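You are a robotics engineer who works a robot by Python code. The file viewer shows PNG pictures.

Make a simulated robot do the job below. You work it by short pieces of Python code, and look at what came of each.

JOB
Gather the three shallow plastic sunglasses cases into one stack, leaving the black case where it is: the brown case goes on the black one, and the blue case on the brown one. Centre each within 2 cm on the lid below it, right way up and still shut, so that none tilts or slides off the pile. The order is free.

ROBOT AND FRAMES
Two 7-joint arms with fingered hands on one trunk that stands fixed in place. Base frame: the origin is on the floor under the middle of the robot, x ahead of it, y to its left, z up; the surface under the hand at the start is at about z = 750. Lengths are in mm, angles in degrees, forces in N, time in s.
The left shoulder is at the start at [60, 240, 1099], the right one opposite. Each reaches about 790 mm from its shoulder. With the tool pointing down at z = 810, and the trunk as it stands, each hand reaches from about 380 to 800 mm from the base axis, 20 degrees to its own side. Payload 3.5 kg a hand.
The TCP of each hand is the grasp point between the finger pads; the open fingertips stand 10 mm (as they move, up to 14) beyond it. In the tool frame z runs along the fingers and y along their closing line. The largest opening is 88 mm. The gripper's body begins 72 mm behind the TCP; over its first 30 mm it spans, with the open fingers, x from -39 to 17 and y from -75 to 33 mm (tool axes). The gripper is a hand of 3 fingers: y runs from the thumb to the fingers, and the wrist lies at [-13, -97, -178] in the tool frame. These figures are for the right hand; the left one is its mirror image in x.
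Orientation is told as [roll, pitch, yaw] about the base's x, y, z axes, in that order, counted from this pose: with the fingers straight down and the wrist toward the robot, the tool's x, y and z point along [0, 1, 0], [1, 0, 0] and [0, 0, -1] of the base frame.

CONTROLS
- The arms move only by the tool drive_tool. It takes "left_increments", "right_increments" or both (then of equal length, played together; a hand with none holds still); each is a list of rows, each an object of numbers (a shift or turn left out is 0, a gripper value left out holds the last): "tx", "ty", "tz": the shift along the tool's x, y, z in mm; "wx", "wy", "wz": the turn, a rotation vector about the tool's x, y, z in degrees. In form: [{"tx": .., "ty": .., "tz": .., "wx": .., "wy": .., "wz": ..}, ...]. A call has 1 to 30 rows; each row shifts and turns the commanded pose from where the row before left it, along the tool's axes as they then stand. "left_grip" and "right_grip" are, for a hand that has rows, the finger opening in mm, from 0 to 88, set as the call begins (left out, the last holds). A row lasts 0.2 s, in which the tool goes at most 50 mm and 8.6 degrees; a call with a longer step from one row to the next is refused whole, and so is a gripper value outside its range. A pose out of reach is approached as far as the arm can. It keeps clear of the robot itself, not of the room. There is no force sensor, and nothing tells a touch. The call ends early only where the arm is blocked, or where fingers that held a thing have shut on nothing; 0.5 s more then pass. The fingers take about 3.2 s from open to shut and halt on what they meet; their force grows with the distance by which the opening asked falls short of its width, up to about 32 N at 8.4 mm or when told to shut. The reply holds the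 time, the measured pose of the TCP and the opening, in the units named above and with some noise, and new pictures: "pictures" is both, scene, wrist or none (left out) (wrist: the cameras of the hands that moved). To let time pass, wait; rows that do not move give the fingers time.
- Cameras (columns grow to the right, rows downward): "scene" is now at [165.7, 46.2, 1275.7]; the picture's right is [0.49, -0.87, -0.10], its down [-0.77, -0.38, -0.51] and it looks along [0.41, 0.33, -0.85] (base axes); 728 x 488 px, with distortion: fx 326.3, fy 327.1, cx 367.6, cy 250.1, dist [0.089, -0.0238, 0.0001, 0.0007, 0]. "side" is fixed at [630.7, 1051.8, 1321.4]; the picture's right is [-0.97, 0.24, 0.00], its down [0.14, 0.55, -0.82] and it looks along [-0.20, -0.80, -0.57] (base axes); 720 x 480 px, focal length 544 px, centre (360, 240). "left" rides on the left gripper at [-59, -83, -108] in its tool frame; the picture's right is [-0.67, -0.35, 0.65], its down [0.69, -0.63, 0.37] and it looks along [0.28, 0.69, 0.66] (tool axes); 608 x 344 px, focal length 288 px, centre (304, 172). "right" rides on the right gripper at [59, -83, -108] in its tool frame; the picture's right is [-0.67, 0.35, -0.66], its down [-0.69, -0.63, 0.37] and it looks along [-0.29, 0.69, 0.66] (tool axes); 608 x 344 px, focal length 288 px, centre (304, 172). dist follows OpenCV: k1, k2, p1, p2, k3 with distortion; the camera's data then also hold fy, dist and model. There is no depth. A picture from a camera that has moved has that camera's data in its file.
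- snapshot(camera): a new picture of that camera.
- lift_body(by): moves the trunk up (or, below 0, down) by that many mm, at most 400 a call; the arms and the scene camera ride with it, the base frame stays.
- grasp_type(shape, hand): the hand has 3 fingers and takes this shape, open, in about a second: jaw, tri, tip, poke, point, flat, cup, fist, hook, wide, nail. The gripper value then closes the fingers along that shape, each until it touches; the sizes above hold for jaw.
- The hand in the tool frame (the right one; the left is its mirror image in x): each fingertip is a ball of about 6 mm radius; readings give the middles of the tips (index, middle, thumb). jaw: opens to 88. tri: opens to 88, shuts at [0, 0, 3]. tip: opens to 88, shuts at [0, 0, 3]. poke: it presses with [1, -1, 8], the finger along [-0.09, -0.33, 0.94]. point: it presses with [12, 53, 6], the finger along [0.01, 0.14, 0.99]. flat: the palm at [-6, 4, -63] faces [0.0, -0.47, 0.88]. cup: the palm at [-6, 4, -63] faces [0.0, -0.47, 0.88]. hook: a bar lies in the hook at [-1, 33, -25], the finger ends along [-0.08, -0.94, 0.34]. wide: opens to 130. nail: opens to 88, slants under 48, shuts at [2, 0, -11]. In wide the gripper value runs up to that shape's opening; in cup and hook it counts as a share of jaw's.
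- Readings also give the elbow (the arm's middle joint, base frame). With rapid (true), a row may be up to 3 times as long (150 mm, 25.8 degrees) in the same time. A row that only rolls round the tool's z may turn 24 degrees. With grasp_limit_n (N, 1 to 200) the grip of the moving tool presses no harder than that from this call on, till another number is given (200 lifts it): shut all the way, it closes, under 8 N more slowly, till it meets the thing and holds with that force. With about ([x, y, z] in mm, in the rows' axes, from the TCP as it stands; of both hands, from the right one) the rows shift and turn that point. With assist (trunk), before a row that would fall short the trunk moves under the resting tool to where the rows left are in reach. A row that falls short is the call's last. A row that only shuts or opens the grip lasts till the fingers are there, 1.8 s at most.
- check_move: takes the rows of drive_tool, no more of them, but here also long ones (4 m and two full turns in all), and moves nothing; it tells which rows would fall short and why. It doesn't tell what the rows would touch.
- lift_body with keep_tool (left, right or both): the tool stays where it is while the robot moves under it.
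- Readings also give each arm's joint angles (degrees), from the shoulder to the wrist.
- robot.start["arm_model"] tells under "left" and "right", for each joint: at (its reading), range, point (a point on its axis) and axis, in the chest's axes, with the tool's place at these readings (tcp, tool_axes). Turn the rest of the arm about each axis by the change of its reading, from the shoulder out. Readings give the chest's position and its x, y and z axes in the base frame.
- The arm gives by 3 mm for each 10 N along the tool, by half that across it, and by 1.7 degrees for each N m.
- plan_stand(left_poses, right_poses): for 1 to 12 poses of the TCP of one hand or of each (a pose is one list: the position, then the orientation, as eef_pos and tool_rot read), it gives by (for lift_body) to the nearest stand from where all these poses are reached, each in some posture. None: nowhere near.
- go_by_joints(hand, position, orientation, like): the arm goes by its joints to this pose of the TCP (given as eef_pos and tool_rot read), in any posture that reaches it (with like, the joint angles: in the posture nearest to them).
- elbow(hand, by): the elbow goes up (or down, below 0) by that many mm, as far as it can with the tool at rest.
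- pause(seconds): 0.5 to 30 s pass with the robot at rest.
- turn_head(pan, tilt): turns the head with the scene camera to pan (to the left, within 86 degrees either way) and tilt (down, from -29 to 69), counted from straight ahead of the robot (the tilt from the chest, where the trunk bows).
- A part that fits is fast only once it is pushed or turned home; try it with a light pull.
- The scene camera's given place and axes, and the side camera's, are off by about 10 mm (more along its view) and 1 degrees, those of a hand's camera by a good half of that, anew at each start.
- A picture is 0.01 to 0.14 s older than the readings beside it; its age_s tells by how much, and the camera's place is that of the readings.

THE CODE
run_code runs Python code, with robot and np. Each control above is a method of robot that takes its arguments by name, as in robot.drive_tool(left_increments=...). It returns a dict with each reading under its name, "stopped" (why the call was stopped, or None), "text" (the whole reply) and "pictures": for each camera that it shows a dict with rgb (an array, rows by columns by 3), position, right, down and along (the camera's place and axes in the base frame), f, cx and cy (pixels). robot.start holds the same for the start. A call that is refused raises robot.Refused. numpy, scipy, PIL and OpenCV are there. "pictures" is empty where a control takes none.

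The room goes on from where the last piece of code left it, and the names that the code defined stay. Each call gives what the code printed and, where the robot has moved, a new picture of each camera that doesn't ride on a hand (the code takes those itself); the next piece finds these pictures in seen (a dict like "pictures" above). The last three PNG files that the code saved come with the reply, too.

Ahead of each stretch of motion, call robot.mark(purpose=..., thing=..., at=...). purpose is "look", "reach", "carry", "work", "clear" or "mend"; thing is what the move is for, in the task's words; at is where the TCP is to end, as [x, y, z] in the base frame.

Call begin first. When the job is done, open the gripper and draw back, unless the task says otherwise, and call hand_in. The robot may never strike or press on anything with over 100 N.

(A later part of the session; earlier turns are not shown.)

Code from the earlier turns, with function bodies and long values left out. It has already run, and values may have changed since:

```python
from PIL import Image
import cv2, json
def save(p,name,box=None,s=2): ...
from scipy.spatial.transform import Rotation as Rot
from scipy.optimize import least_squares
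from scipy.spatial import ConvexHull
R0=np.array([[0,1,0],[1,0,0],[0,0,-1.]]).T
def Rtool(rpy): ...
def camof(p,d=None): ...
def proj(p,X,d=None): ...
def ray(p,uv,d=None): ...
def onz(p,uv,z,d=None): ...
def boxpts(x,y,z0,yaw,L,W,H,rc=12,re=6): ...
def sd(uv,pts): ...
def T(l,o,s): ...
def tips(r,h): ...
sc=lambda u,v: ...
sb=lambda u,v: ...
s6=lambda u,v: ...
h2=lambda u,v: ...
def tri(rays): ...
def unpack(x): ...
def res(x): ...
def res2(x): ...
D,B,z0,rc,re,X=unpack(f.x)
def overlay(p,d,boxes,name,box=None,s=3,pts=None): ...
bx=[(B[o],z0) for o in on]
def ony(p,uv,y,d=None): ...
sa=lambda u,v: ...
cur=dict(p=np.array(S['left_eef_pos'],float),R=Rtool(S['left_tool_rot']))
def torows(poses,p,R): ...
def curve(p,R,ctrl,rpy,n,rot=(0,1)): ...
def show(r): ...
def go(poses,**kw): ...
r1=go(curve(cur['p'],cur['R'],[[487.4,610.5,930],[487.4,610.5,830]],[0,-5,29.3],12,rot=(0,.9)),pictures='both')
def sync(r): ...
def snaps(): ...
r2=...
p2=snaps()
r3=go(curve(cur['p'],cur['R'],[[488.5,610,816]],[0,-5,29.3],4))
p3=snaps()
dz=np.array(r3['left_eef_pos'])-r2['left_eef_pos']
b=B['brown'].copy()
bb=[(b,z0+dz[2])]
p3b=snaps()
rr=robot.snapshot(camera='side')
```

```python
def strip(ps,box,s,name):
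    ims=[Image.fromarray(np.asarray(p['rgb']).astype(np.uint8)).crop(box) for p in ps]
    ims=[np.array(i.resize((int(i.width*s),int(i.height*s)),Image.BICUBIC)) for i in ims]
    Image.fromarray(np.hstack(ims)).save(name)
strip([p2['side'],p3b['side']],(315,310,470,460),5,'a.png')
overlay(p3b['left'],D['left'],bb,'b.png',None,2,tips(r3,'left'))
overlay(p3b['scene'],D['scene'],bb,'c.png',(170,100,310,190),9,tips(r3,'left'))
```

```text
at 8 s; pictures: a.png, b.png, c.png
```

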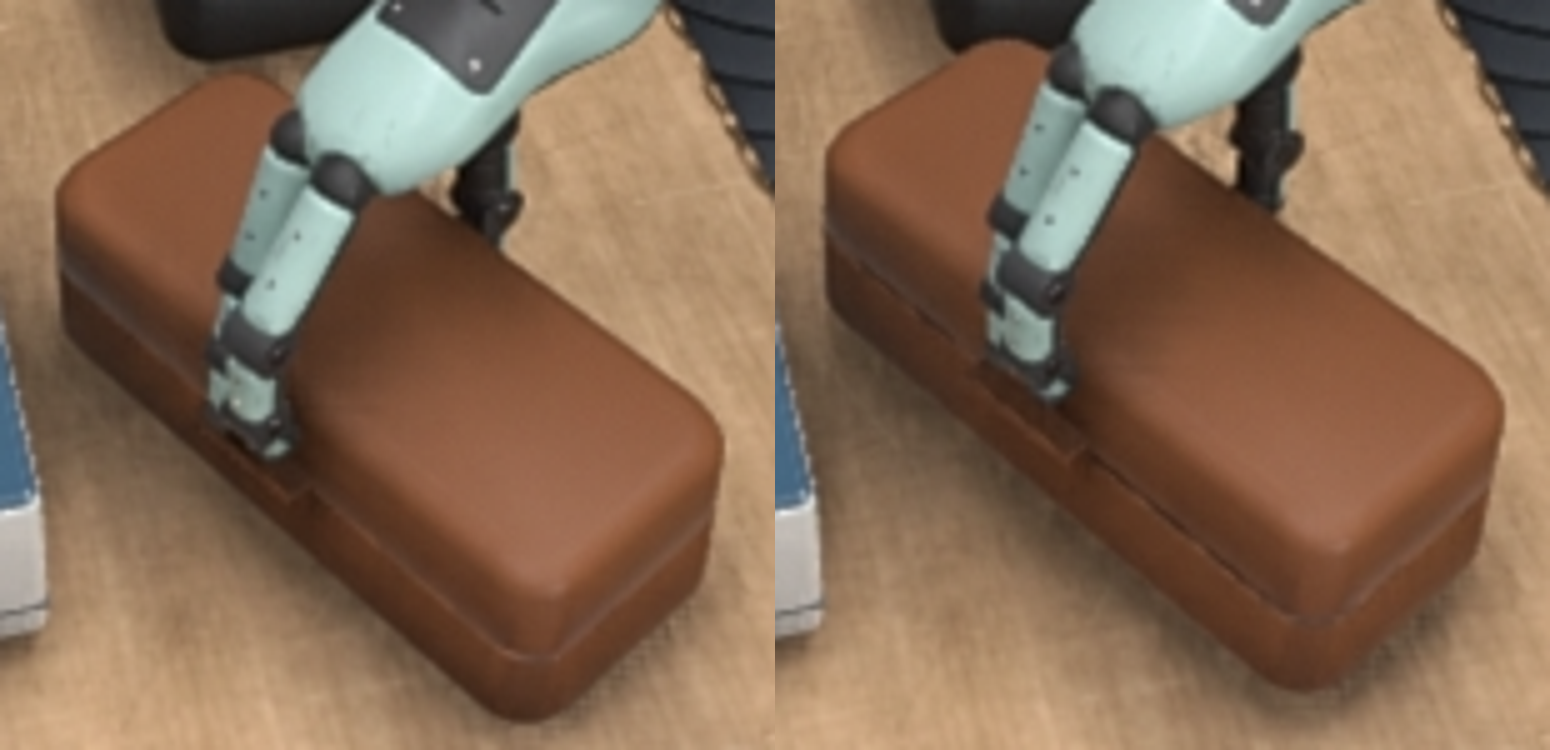

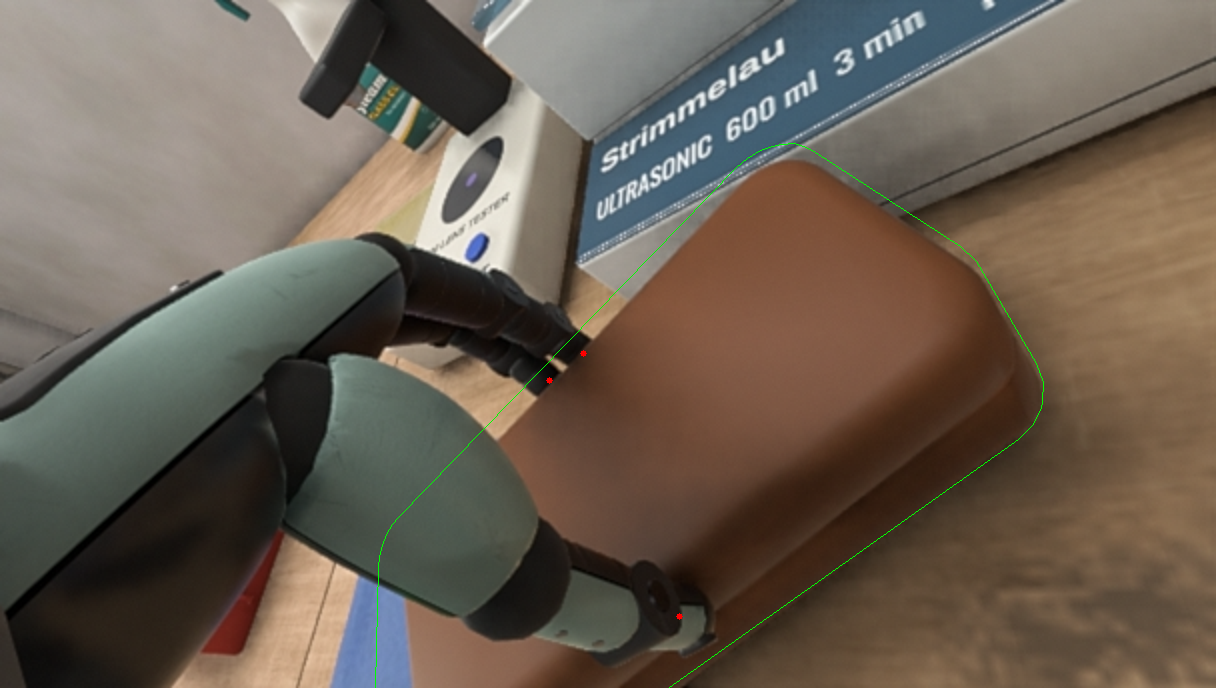

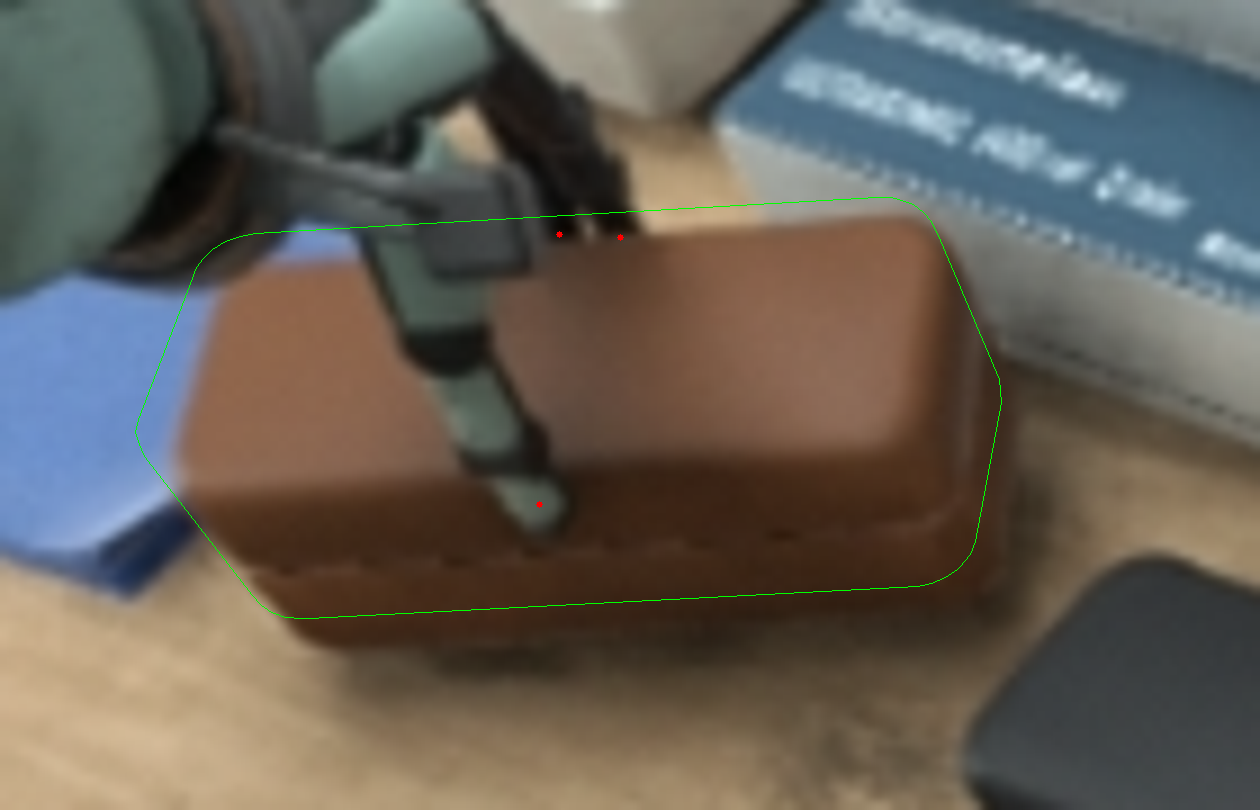

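```python
from scipy.ndimage import map_coordinates, gaussian_filter
dims=(174.3,73.4,54.4)
Q0=boxpts(0,0,-dims[2]/2,0,*dims,rc,re)
def posed(v): return Q0@Rot.from_euler('xyz',v[3:],degrees=True).as_matrix().T+v[:3]
def fitpose(ps,obs,v0):
    g=least_squares(lambda v:np.concatenate([sd(proj(ps[c],posed(v),D[c]),pts)*(0.6 if c=='left' else 1) for c,pts in obs.items()]),v0,loss='soft_l1')
    return g.x,np.std(g.fun)
obs={'side':T([(826-775,160),(850-775,127),(920-775,80),(990-775,40),(1030-775,42),(1200-775,160),(1350-775,265),(1485-775,368),(1504-775,410),(1494-775,490),(1478-775,558),(1400-775,628),(1330-775,686),(1295-775,690),(1260-775,672),(1100-775,541),(950-775,415),(835-775,315),(826-775,260)],(315,310),5),
'left':T([(505,437),(630,300),(750,177),(790,159),(820,167),(900,215),(975,268),(1015,335),(1038,390),(1030,425),(1000,452),(850,562),(720,660),(408,620),(413,680)],(0,0),2),
'scene':T([(245,267),(340,260),(700,230),(900,215),(940,245),(985,340),(1018,415),(1000,560),(950,608),(640,630),(340,648),(290,630),(200,515),(178,455),(215,310)],(170,100),9)}
v3,e=fitpose(p3b,obs,[485,609,795,0,0,119.3]); print(v3,e)
Rb=Rot.from_euler('xyz',v3[3:],degrees=True).as_matrix()
print((tips(r3,'left')-v3[:3])@Rb)
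def shift(a,b,box):
    g=lambda p:np.asarray(p['rgb']).astype(np.float32).mean(2)[box[1]:box[3],box[0]:box[2]]
    w=np.eye(2,3,dtype=np.float32); c,w=cv2.findTransformECC(g(a),g(b),w,cv2.MOTION_TRANSLATION); return np.round(w[:,2].astype(float),2).tolist()
p3c=snaps()
print(shift(p3['left'],p3b['left'],(350,70,520,220)),shift(p3['left'],p3c['left'],(350,70,520,220)))
print(r3['text'])
```

```text
[487.  610.  793.6  -2.    0.7 120.2] 0.49963382227980285
[[ -6.  -39.8  21.9]
 [  8.1 -40.7  23.4]
 [  0.5  40.3  19.7]]
[-0.0, 0.0] [0.0, -0.0]
time_s: 7.5
left_eef_pos: [486.2, 609.0, 817.9]
left_tool_rot: [-0.1, -5.1, 29.7]
left_grip_width: 71.0
left_shape: jaw
left_fingertips: [[-4.9, 40.0, 4.5], [9.2, 40.9, 3.2], [0.8, -40.1, 2.4]]
left_joint angles: [4.6, 73.3, 5.7, 88.9, 65.7, -60.8, 53.3]
left_elbow: [96.7, 526.1, 1007.2]
right_eef_pos: [463.6, 59.3, 959.3]
right_tool_rot: [-0.1, 0.2, 0.0]
right_grip_width: 87.7
right_shape: jaw
right_fingertips: [[4.8, 49.0, 2.2], [-9.4, 50.2, 2.9], [0.1, -49.4, 0.3]]
right_joint angles: [119.5, 31.4, -89.3, 109.0, -140.3, 97.2, -102.2]
right_elbow: [378.0, -232.4, 1219.5]
left joints allow a turn about the tool's z of: [90.0, -130.0]
trunk travel left (down, up): [-181.0, 273.0]
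chest position: [33.4, 2.8, 1100.7]
chest axes: [[0.9797, -0.0004, -0.2003], [0.0, 1.0, -0.0022], [0.2003, 0.0022, 0.9797]]
head pan, tilt: [30.0, 48.9]
at 8 s; pictures: none, as the robot has not moved
```

```python
r4=robot.pause(seconds=1.0); show(r4)
p4=snaps()
print(shift(p3['left'],p4['left'],(350,70,520,220)), shift(p3['side'],p4['side'],(400,370,465,450)))
def brownmask(p):
    a=cv2.GaussianBlur(np.asarray(p['rgb']).astype(np.float32),(0,0),1); return a[...,0]/(a[...,1]+1)
for p in (p2,p3,p3c,p4):
    m=brownmask(p['left']); out=[]
    for u in (330,350,395,430):
        col=m[55:170,u]; i=np.argmax(col>1.28); out.append(round(float(55+i-1+(1.28-col[i-1])/(col[i]-col[i-1])),2))
    print(out)
```

```text
{'stopped': None, 'time_s': 8.5, 'left_eef_pos': [486.2, 609.0, 818.0], 'left_tool_rot': [-0.1, -5.1, 29.7], 'left_grip_width': 71.0, 'left_fingertips': [[-4.9, 40.0, 4.5], [9.2, 40.9, 3.2], [0.8, -40.1, 2.4]], 'left_joint angles': [4.6, 73.3, 5.7, 88.9, 65.7, -60.8, 53.3], 'left_elbow': [96.7, 526.1, 1007.2], 'right_eef_pos': [463.5, 59.2, 959.3], 'chest position': [33.3, 2.8, 1100.7]}
[0.04, 0.18] [-0.14, -0.15]
[122.77, 101.97, 73.28, 92.3]
[134.18, 112.88, 79.9, 96.77]
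[134.2, 112.86, 79.9, 96.82]
[134.46, 113.18, 80.09, 97.04]
at 9 s; pictures: scene, side
```

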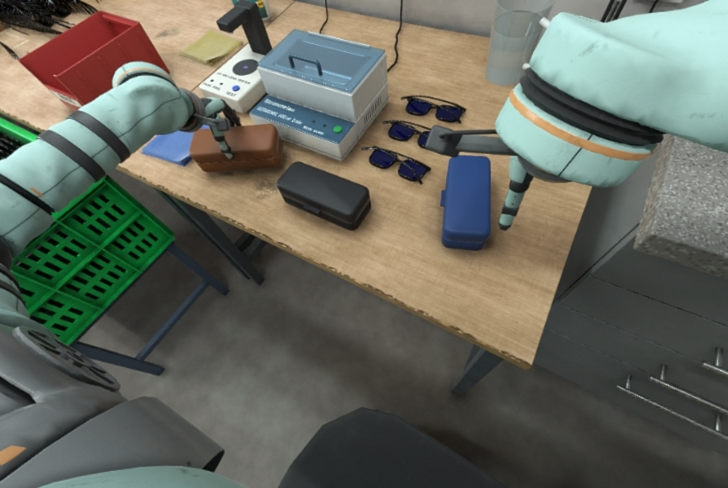

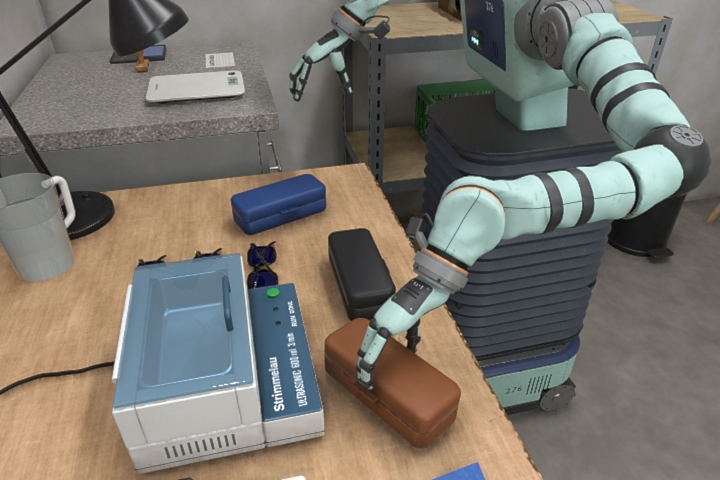

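```python
def target(r,v,xy,zb,yaw):
    Rb=Rot.from_euler('xyz',v[3:],degrees=True).as_matrix(); dR=Rot.from_euler('z',yaw,degrees=True).as_matrix()@Rb.T
    p=np.r_[xy,zb+dims[2]/2]+dR@(np.array(r['left_eef_pos'])-v[:3])
    return p,Rot.from_matrix(dR@Rtool(r['left_tool_rot'])@R0.T).as_euler('xyz',degrees=True)
ztop=z0+54.5
pt,ot=target(r4,v3,B['black'][:2],ztop,89.9); print(pt,ot)
robot.mark(purpose='carry',thing='brown case',at=pt.tolist())
sync(r4)
r5=go(curve(cur['p'],cur['R'],[[483,608,890],pt+[0,0,26],pt+[0,0,8]],ot,15,rot=(.05,.9)))
p5=snaps()
def carried(ra,v,rb):
    dR=Rtool(rb['left_tool_rot'])@Rtool(ra['left_tool_rot']).T
    return np.r_[np.array(rb['left_eef_pos'])+dR@(v[:3]-ra['left_eef_pos']),Rot.from_matrix(dR@Rot.from_euler('xyz',v[3:],degrees=True).as_matrix()).as_euler('xyz',degrees=True)]
def ov(ps,c,vs,name,box=None,s=2,pts=None):
    p=ps[c];d=D[c]
    im=Image.fromarray(np.asarray(p['rgb']).astype(np.uint8)); box=box or (0,0,im.width,im.height)
    im=im.crop(box); im=np.array(im.resize((int(im.width*s),int(im.height*s)),Image.BICUBIC))
    for v in vs:
        uv=proj(p,posed(np.array(v)),d); uv=uv[ConvexHull(uv).vertices]
        cv2.polylines(im,[np.round((uv-box[:2])*s).astype(np.int32)],True,(0,255,0),1)
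    if pts is not None:
        for u in proj(p,pts,d): cv2.circle(im,tuple(np.round((u-box[:2])*s).astype(int).tolist()),3,(255,0,0),-1)
    Image.fromarray(im).save(name)
vk=np.r_[B['black'][:2],z0+27.2,0,0,89.9]
v5=carried(r4,v3,r5); print(v5)
ov(p5,'left',[v5,vk],'a.png'); ov(p5,'side',[v5,vk],'b.png',(300,170,440,340),6); ov(p5,'scene',[v5,vk],'c.png',(250,130,400,250),8)
```

```text
[469.  378.2 859.9] [ 0.5 -3.1 -0.7]
{'stopped': None, 'time_s': 12.0, 'left_eef_pos': [468.7, 378.4, 866.7], 'left_tool_rot': [0.8, -2.9, -0.8], 'left_grip_width': 69.7, 'left_fingertips': [[-4.9, 40.0, 4.5], [9.3, 41.8, 2.3], [0.8, -40.1, 2.4]], 'left_joint angles': [9.3, 79.2, -1.7, 123.6, 72.7, -71.9, 60.8], 'left_elbow': [116.3, 534.6, 1034.7], 'right_eef_pos': [463.4, 59.2, 959.3], 'chest position': [32.2, 3.3, 1100.5]}
[469.  379.2 842.3   0.2  -0.3  89.8]
at 12 s; pictures: scene, side, a.png, b.png, c.png
```

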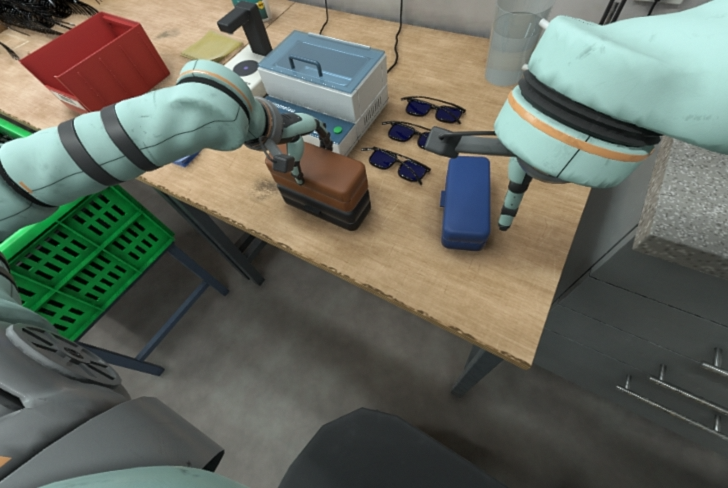

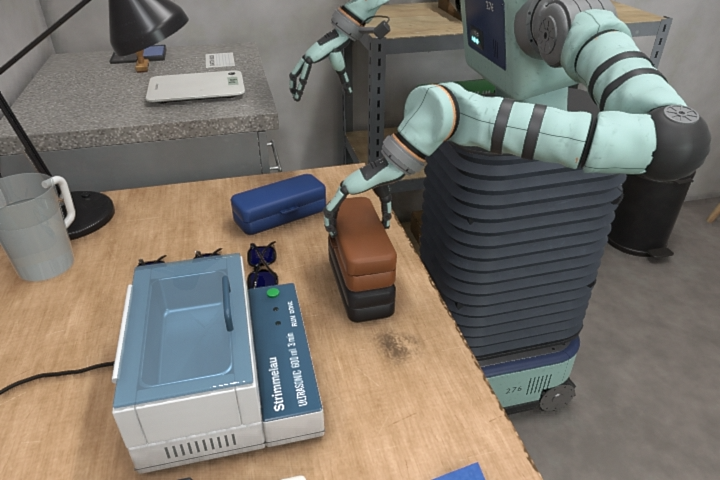

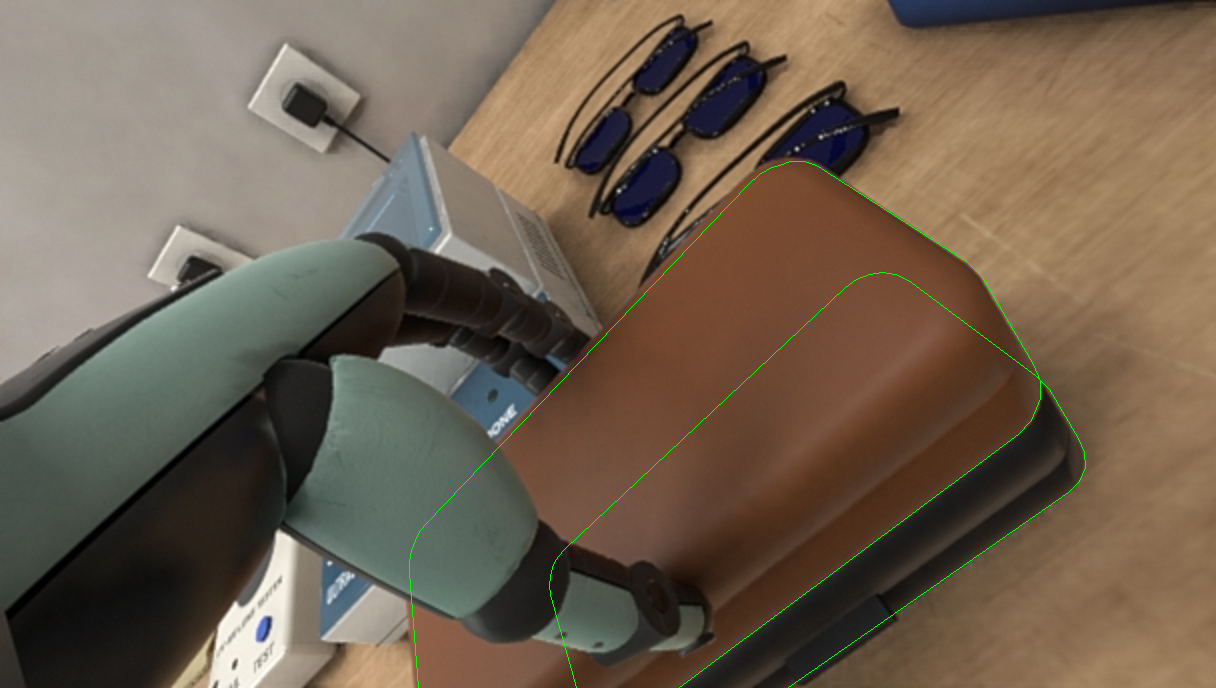

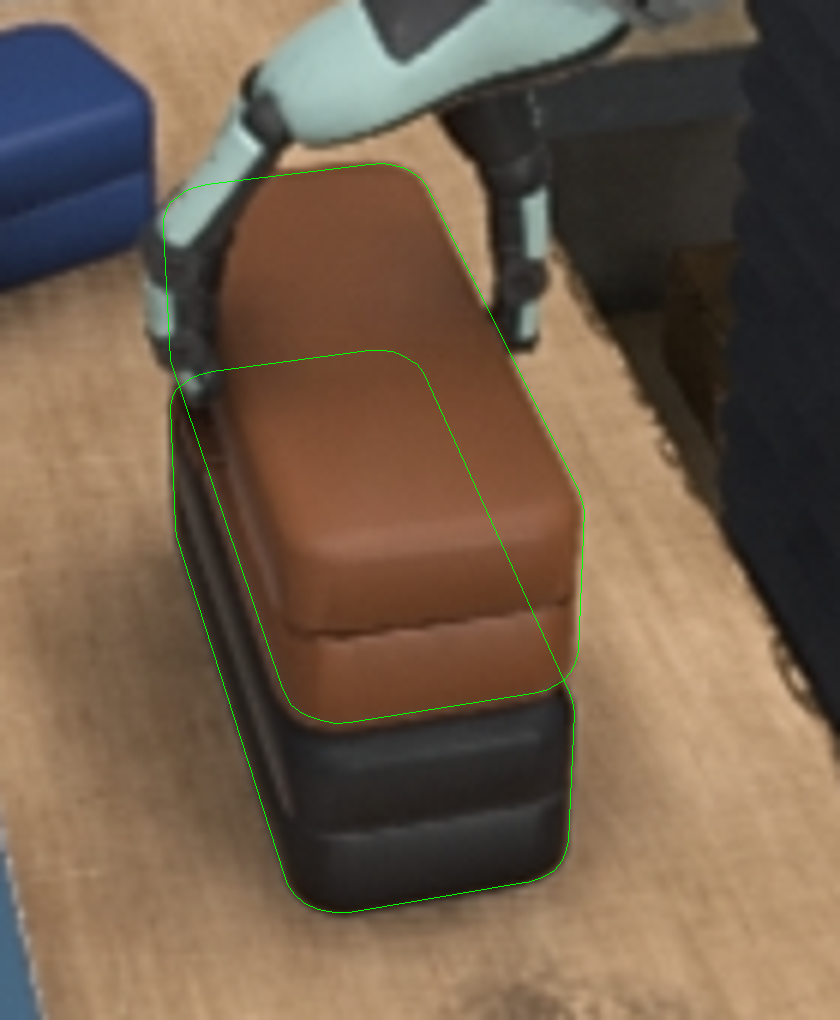

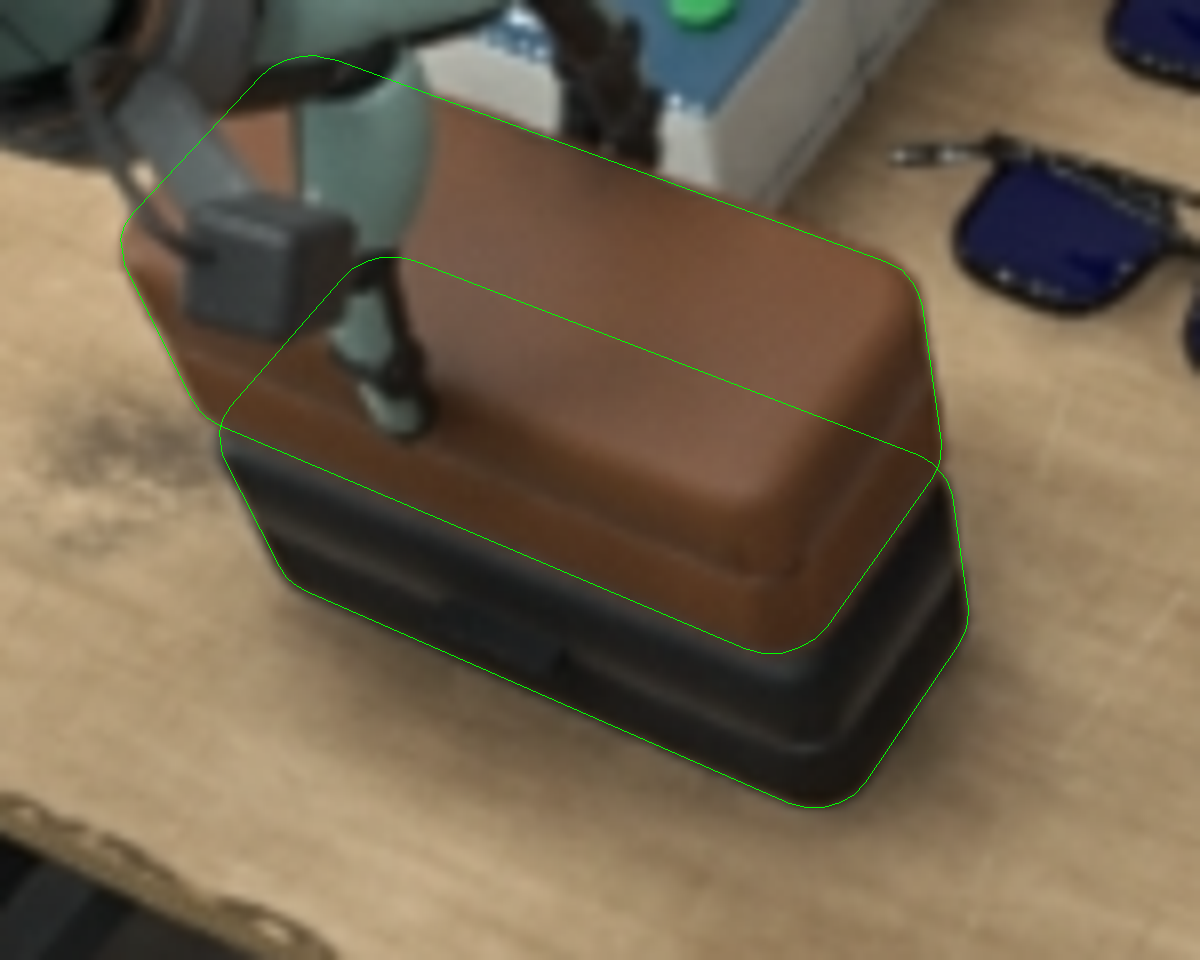

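```python
sync(r5)
r6=go(curve(cur['p'],cur['R'],[cur['p']+[0,0,-8.5]],r5['left_tool_rot'],3))
robot.mark(purpose='clear',thing='brown case',at=list(r6['left_eef_pos']))
r7=robot.drive_tool(left_increments=[{}],left_grip=88); show(r7)
p7=snaps()
vb=np.r_[469,379,z0+54.5+27.2,0,0,89.9]
ov(p7,'left',[vb,vk],'a.png'); ov(p7,'side',[vb,vk],'b.png',(300,170,440,340),6); ov(p7,'scene',[vb,vk],'c.png',(250,130,400,250),8)
```

```text
{'stopped': None, 'time_s': 12.9, 'left_eef_pos': [469.4, 377.0, 859.9], 'left_tool_rot': [0.7, -2.8, -0.8], 'left_grip_width': 69.8, 'left_fingertips': [[-4.1, 42.2, 3.6], [9.3, 41.8, 2.3], [0.8, -40.1, 2.4]], 'left_joint angles': [9.7, 78.2, -2.9, 123.0, 71.7, -71.6, 60.5], 'left_elbow': [113.2, 535.7, 1030.2], 'right_eef_pos': [463.2, 59.0, 960.1], 'chest position': [31.7, 0.9, 1101.8]}
{'stopped': None, 'time_s': 14.3, 'left_eef_pos': [470.2, 378.4, 858.6], 'left_tool_rot': [0.7, -2.8, -0.8], 'left_grip_width': 87.8, 'left_fingertips': [[-5.0, 50.0, 1.9], [8.4, 49.9, 3.6], [0.0, -51.5, 1.2]], 'left_joint angles': [9.5, 78.0, -2.8, 123.0, 71.3, -71.5, 60.4], 'left_elbow': [112.6, 532.0, 1029.6], 'right_eef_pos': [463.6, 59.4, 959.9], 'chest position': [32.6, 1.1, 1101.3]}
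at 14 s; pictures: scene, side, a.png, b.png, c.png
```

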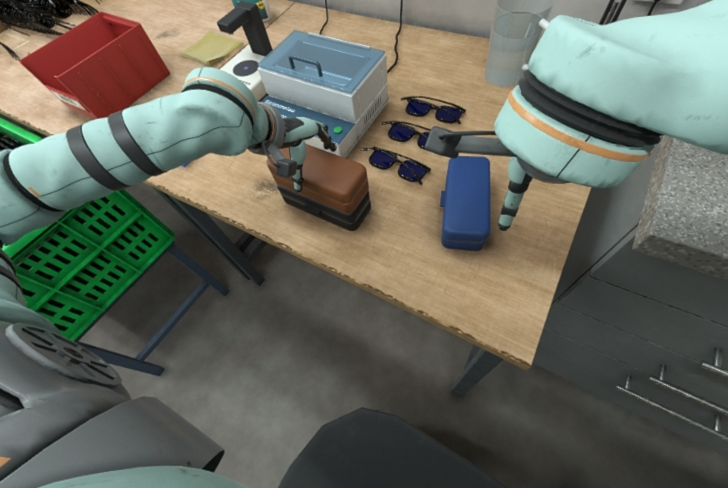

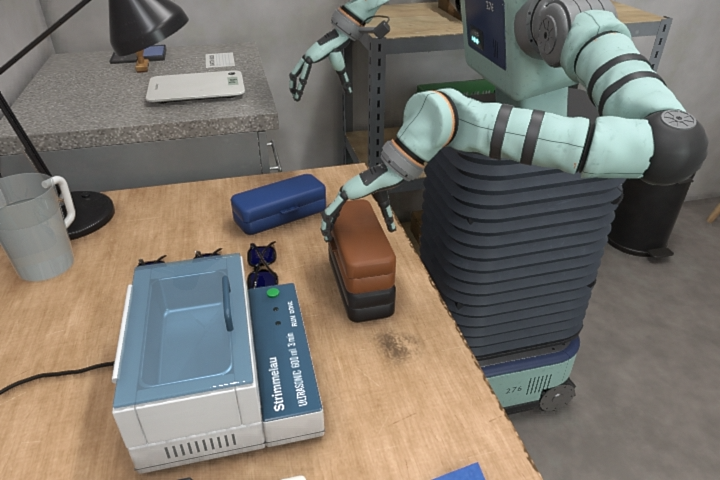

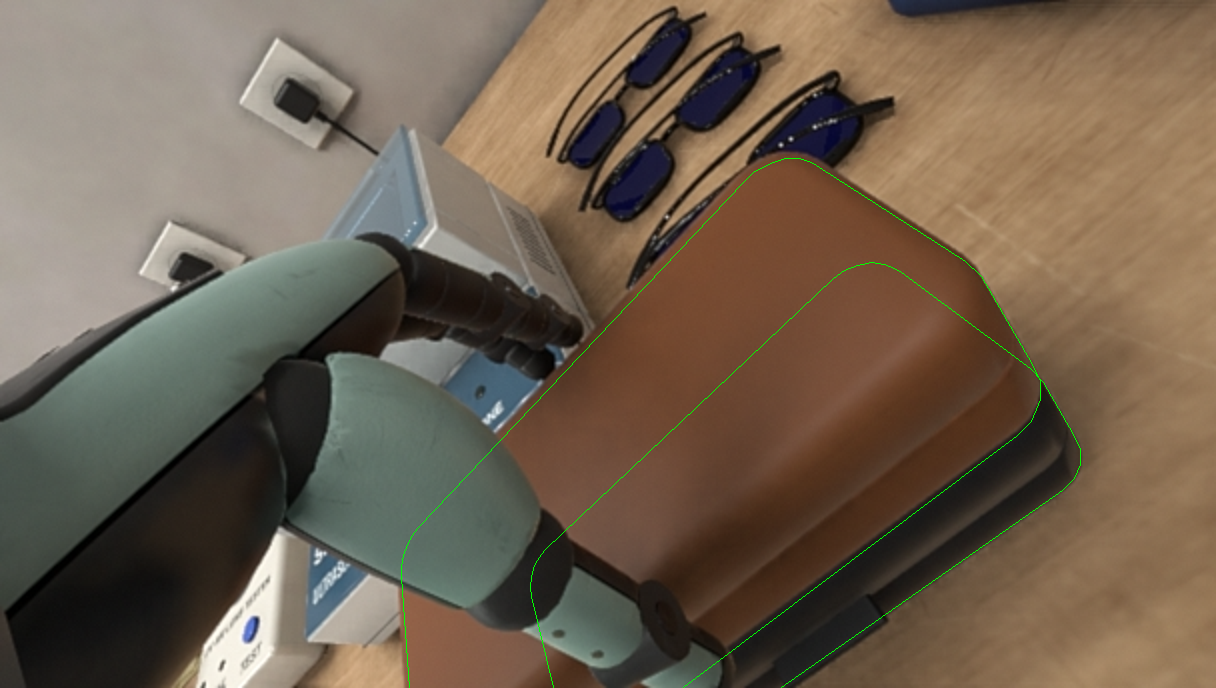

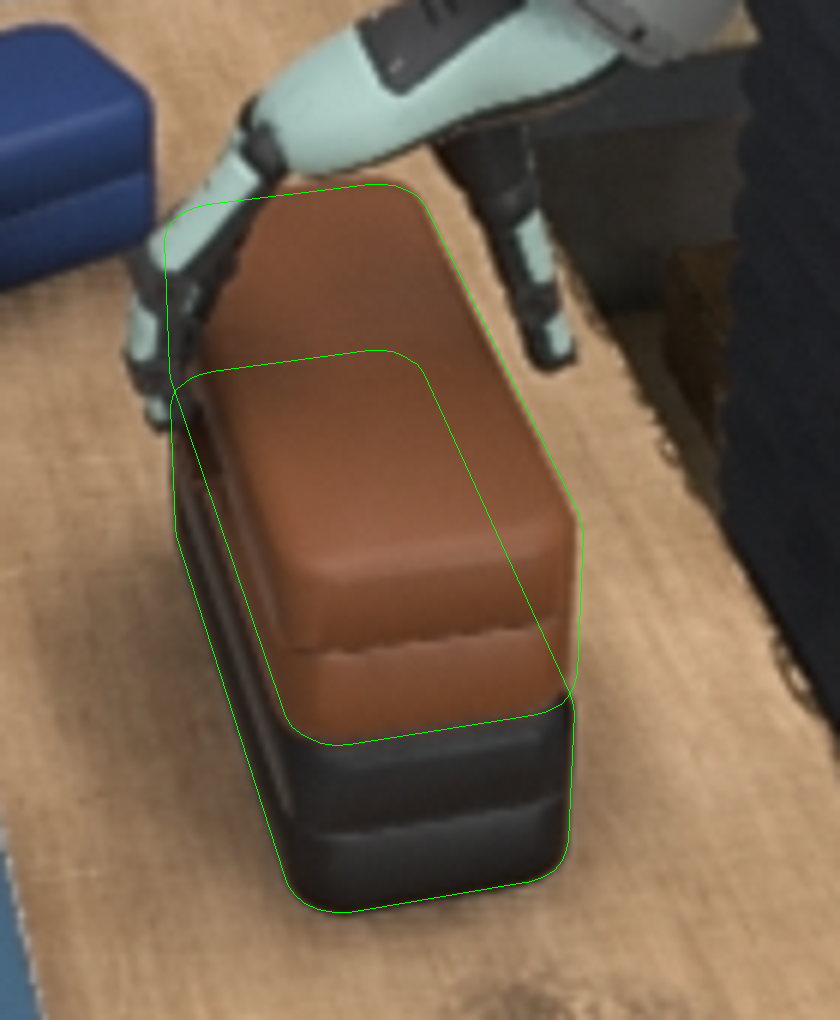

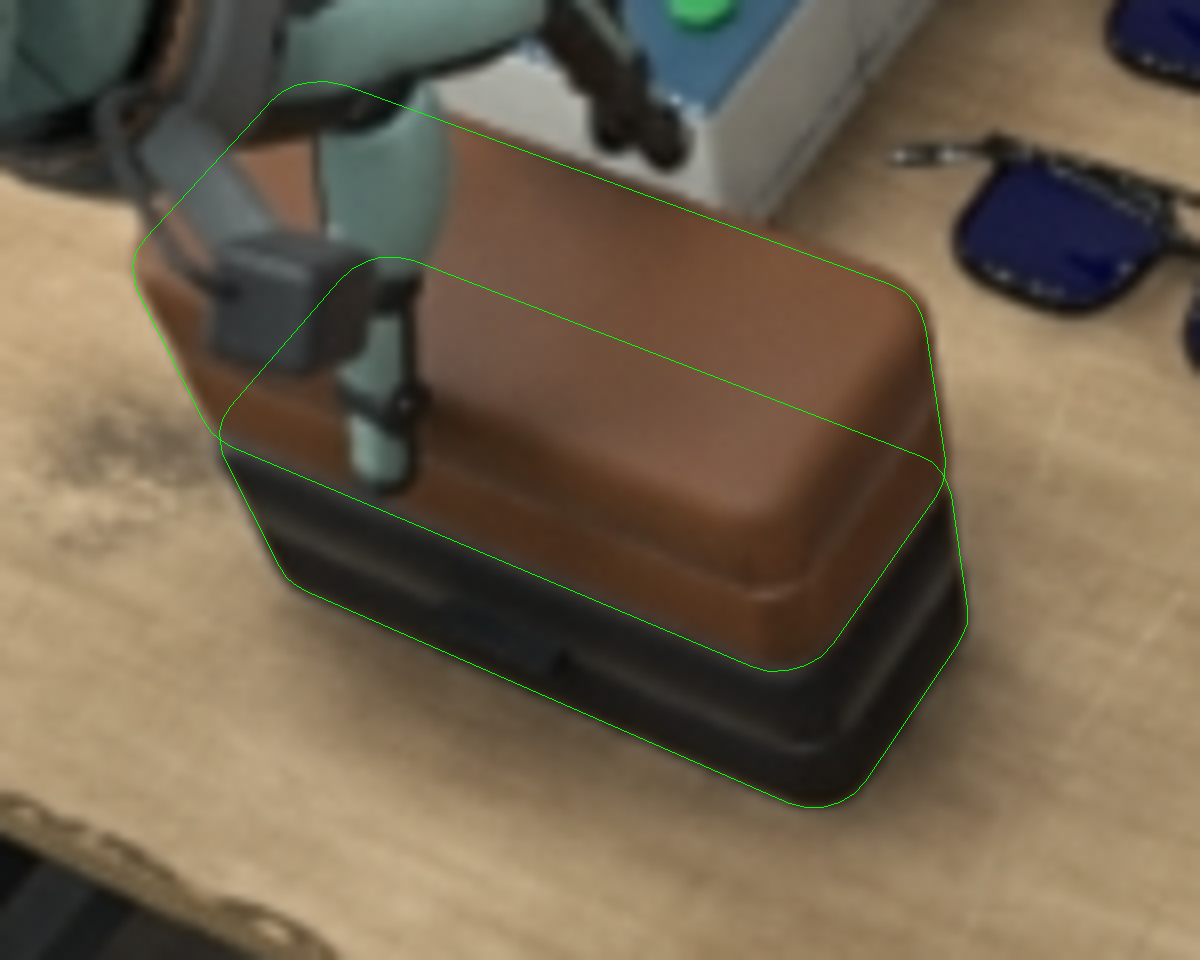

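```python
sync(r7)
gb=np.r_[B['blue'][:2],799.5]
ps=curve(cur['p'],cur['R'],[cur['p']+[0,0,25],cur['p']+[0,-5,62],np.r_[gb[:2],900],np.r_[gb[:2],830]],[0,-2,-70.1],17,rot=(.12,.93))
ck=robot.check_move(left_increments=torows(ps,cur['p'],cur['R'])); print(ck['text'])
if 'every row is in reach' in ck['text']:
    robot.mark(purpose='reach',thing='blue case',at=gb.tolist())
    r8=go(ps)
    p8=snaps()
    vl=np.r_[B['blue'][:2],z0+27.2,0,0,19.9]
    ov(p8,'left',[vl],'a.png',pts=tips(r8,'left')); ov(p8,'side',[vl,vb,vk],'b.png',(210,100,420,330),5,tips(r8,'left')); ov(p8,'scene',[vl,vb,vk],'c.png',(250,100,540,280),5,tips(r8,'left'))
```

```text
every row is in reach
left fingertips at the last pose, as now bent (base frame): [[580.0, 84.0, 828.0], [593.0, 89.0, 828.0], [550.0, 180.0, 826.0]]
{'stopped': None, 'time_s': 18.0, 'left_eef_pos': [566.7, 131.9, 829.0], 'left_tool_rot': [0.4, -2.2, -70.3], 'left_grip_width': 87.8, 'left_fingertips': [[-5.0, 50.0, 1.9], [8.4, 49.9, 3.6], [0.0, -51.5, 1.2]], 'left_joint angles': [54.8, 42.3, -32.0, 87.9, 101.8, -83.2, -9.1], 'left_elbow': [303.6, 387.2, 954.1], 'right_eef_pos': [463.6, 59.4, 959.8], 'chest position': [33.8, 0.7, 1102.2]}
at 18 s; pictures: scene, side, a.png, b.png, c.png
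```

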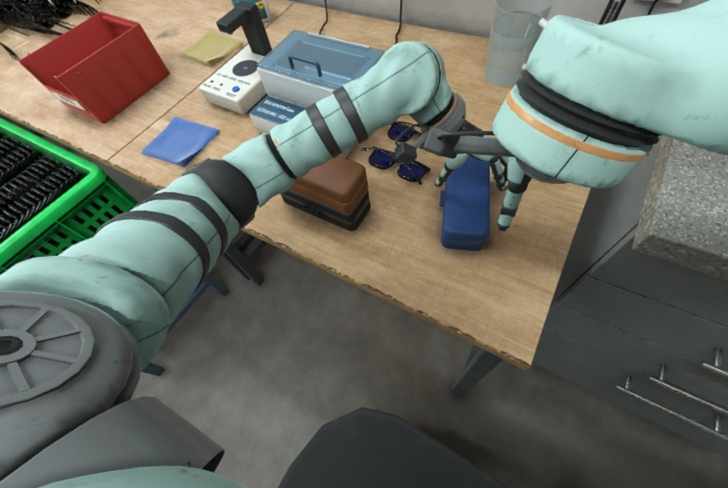

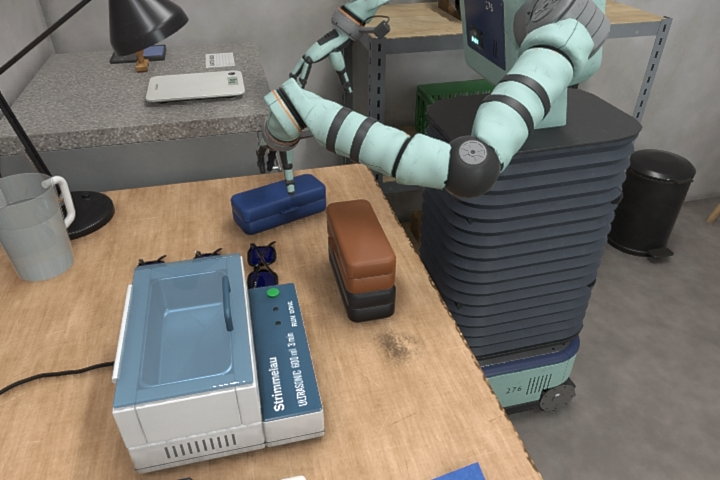

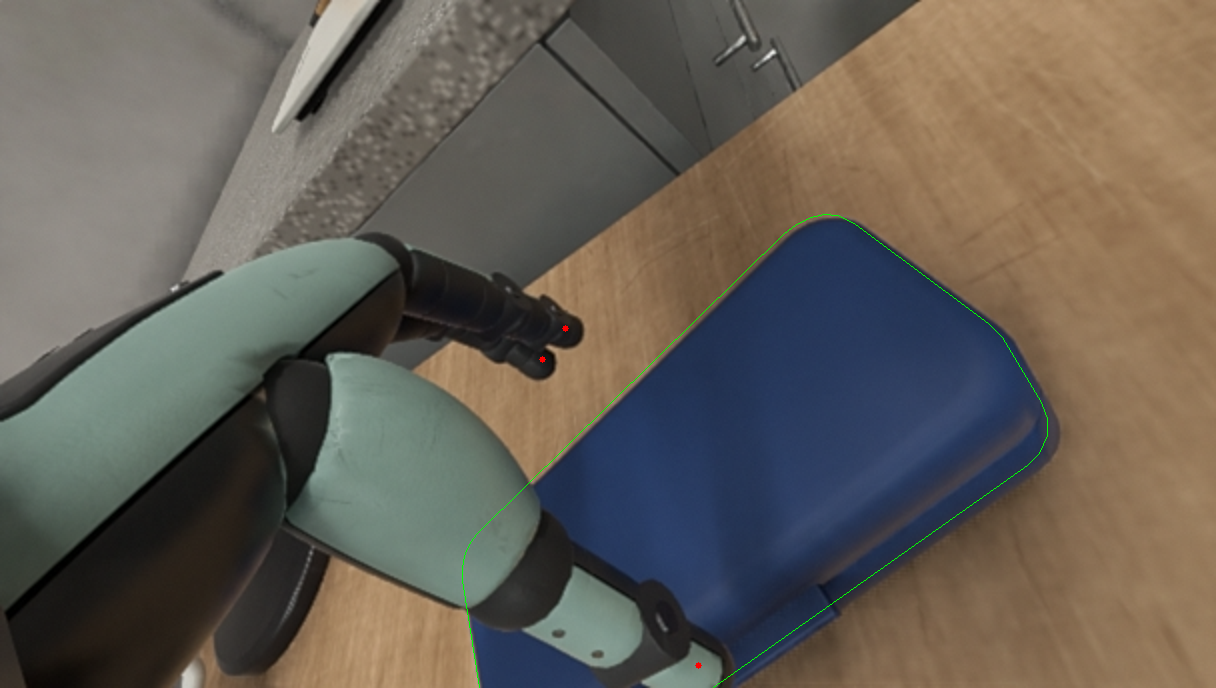

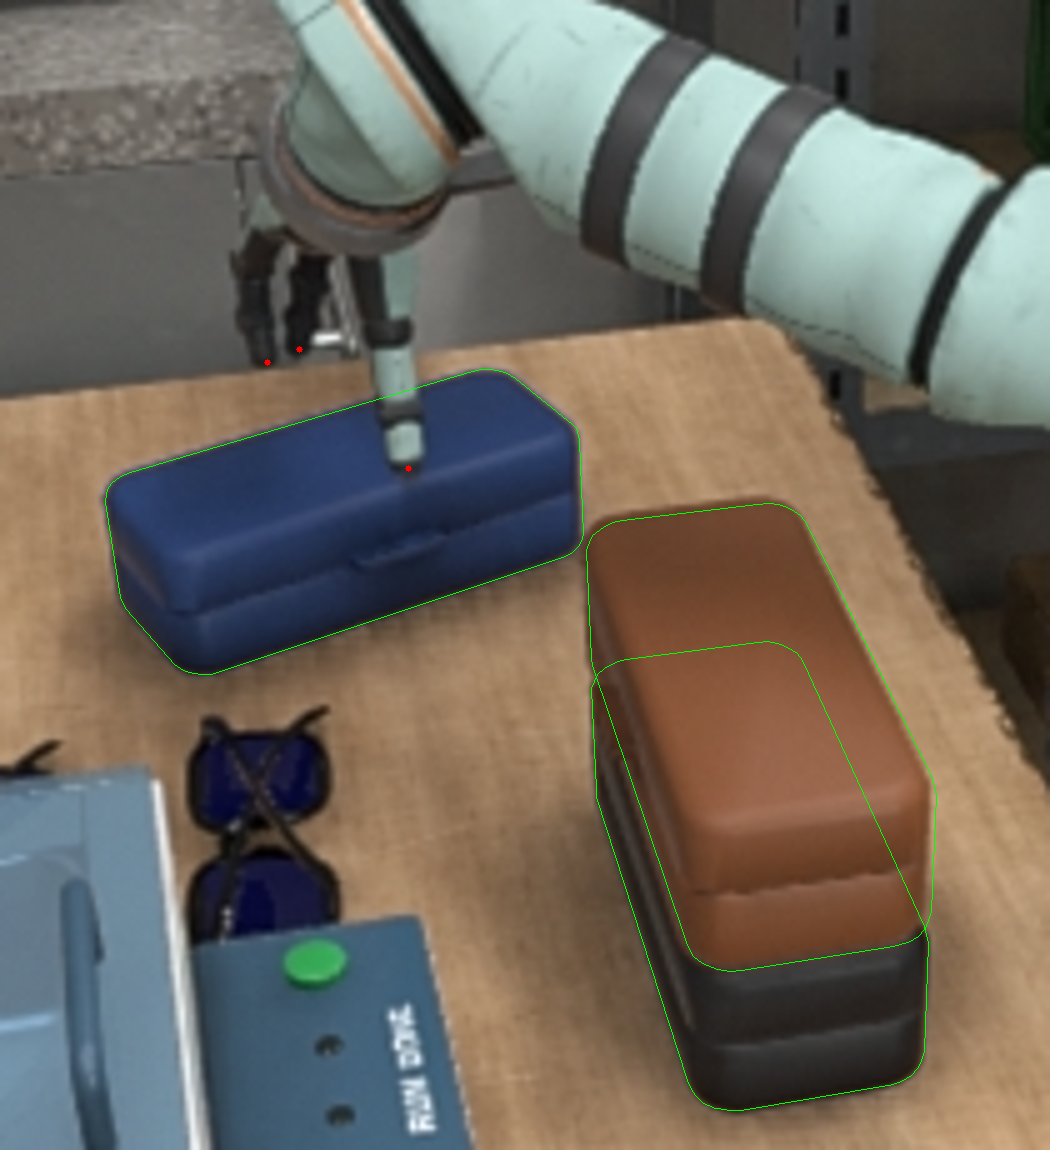

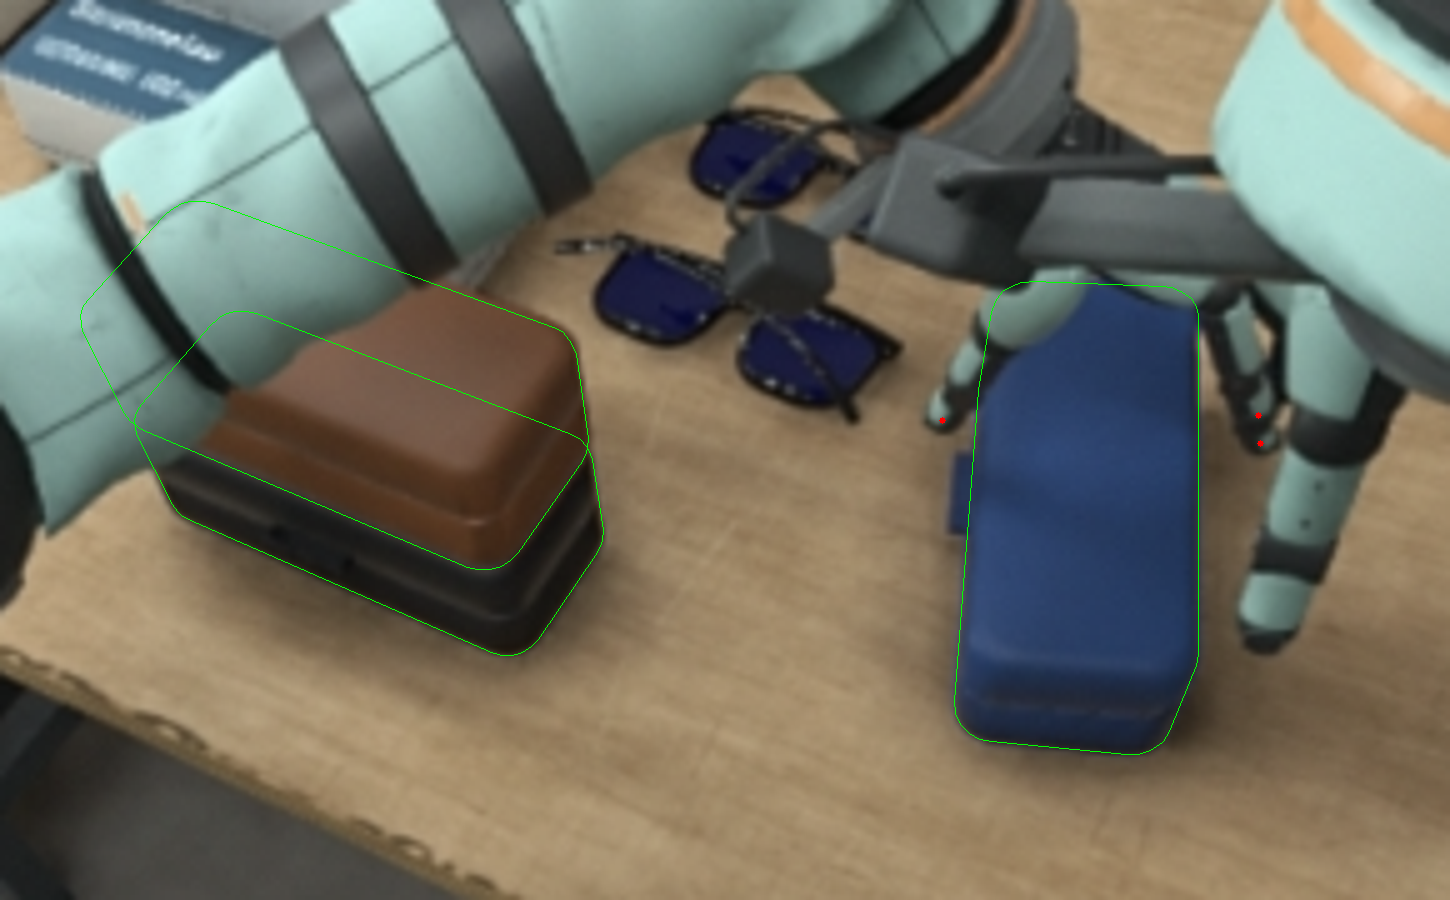

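```python
sync(r8)
r9=go(curve(cur['p'],cur['R'],[[566.8,133.6,799]],[0,-2,-70.1],4))
if r9['stopped'] is None and abs(r9['left_eef_pos'][2]-799)<2.5:
    r9=robot.drive_tool(left_increments=[{}],left_grip=0,grasp_limit_n=20); show(r9)
    r9=robot.pause(seconds=0.5); show(r9)
p9=snaps(); print(tips(r9,'left'))
ov(p9,'left',[vl],'a.png',pts=tips(r9,'left')); ov(p9,'side',[vl,vb,vk],'b.png',(210,100,420,330),5,tips(r9,'left'))
```

```text
{'stopped': None, 'time_s': 19.2, 'left_eef_pos': [567.9, 134.2, 799.5], 'left_tool_rot': [-0.5, -1.7, -70.2], 'left_grip_width': 87.8, 'left_fingertips': [[-5.0, 50.0, 1.9], [8.4, 49.9, 3.6], [0.0, -51.5, 1.2]], 'left_joint angles': [52.9, 40.5, -32.4, 84.8, 100.2, -81.3, -13.0], 'left_elbow': [299.4, 381.3, 941.9], 'right_eef_pos': [463.7, 59.4, 959.8], 'chest position': [33.8, 0.7, 1102.2]}
{'stopped': None, 'time_s': 20.6, 'left_eef_pos': [567.8, 134.2, 799.6], 'left_tool_rot': [-0.5, -1.7, -70.2], 'left_grip_width': 69.1, 'left_fingertips': [[-4.7, 40.3, 2.6], [9.3, 40.7, 3.5], [-0.1, -40.7, 3.7]], 'left_joint angles': [52.9, 40.5, -32.4, 84.8, 100.2, -81.2, -12.9], 'left_elbow': [299.4, 381.3, 941.9], 'right_eef_pos': [463.7, 59.4, 959.8], 'chest position': [33.8, 0.7, 1102.2]}
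{'stopped': None, 'time_s': 21.1, 'left_eef_pos': [567.9, 134.2, 799.6], 'left_tool_rot': [-0.3, -1.7, -70.1], 'left_grip_width': 69.0, 'left_fingertips': [[-4.8, 38.9, 3.1], [8.9, 39.8, 3.2], [-0.1, -40.7, 3.7]], 'left_joint angles': [52.9, 40.5, -32.4, 84.8, 100.1, -81.2, -12.9], 'left_elbow': [299.4, 381.3, 941.9], 'right_eef_pos': [463.7, 59.4, 959.8], 'chest position': [33.8, 0.7, 1102.2]}
[[576.6  95.9 797.7]
 [589.8  99.7 797.5]
 [554.  172.3 794.7]]
at 21 s; pictures: scene, side, a.png, b.png
```

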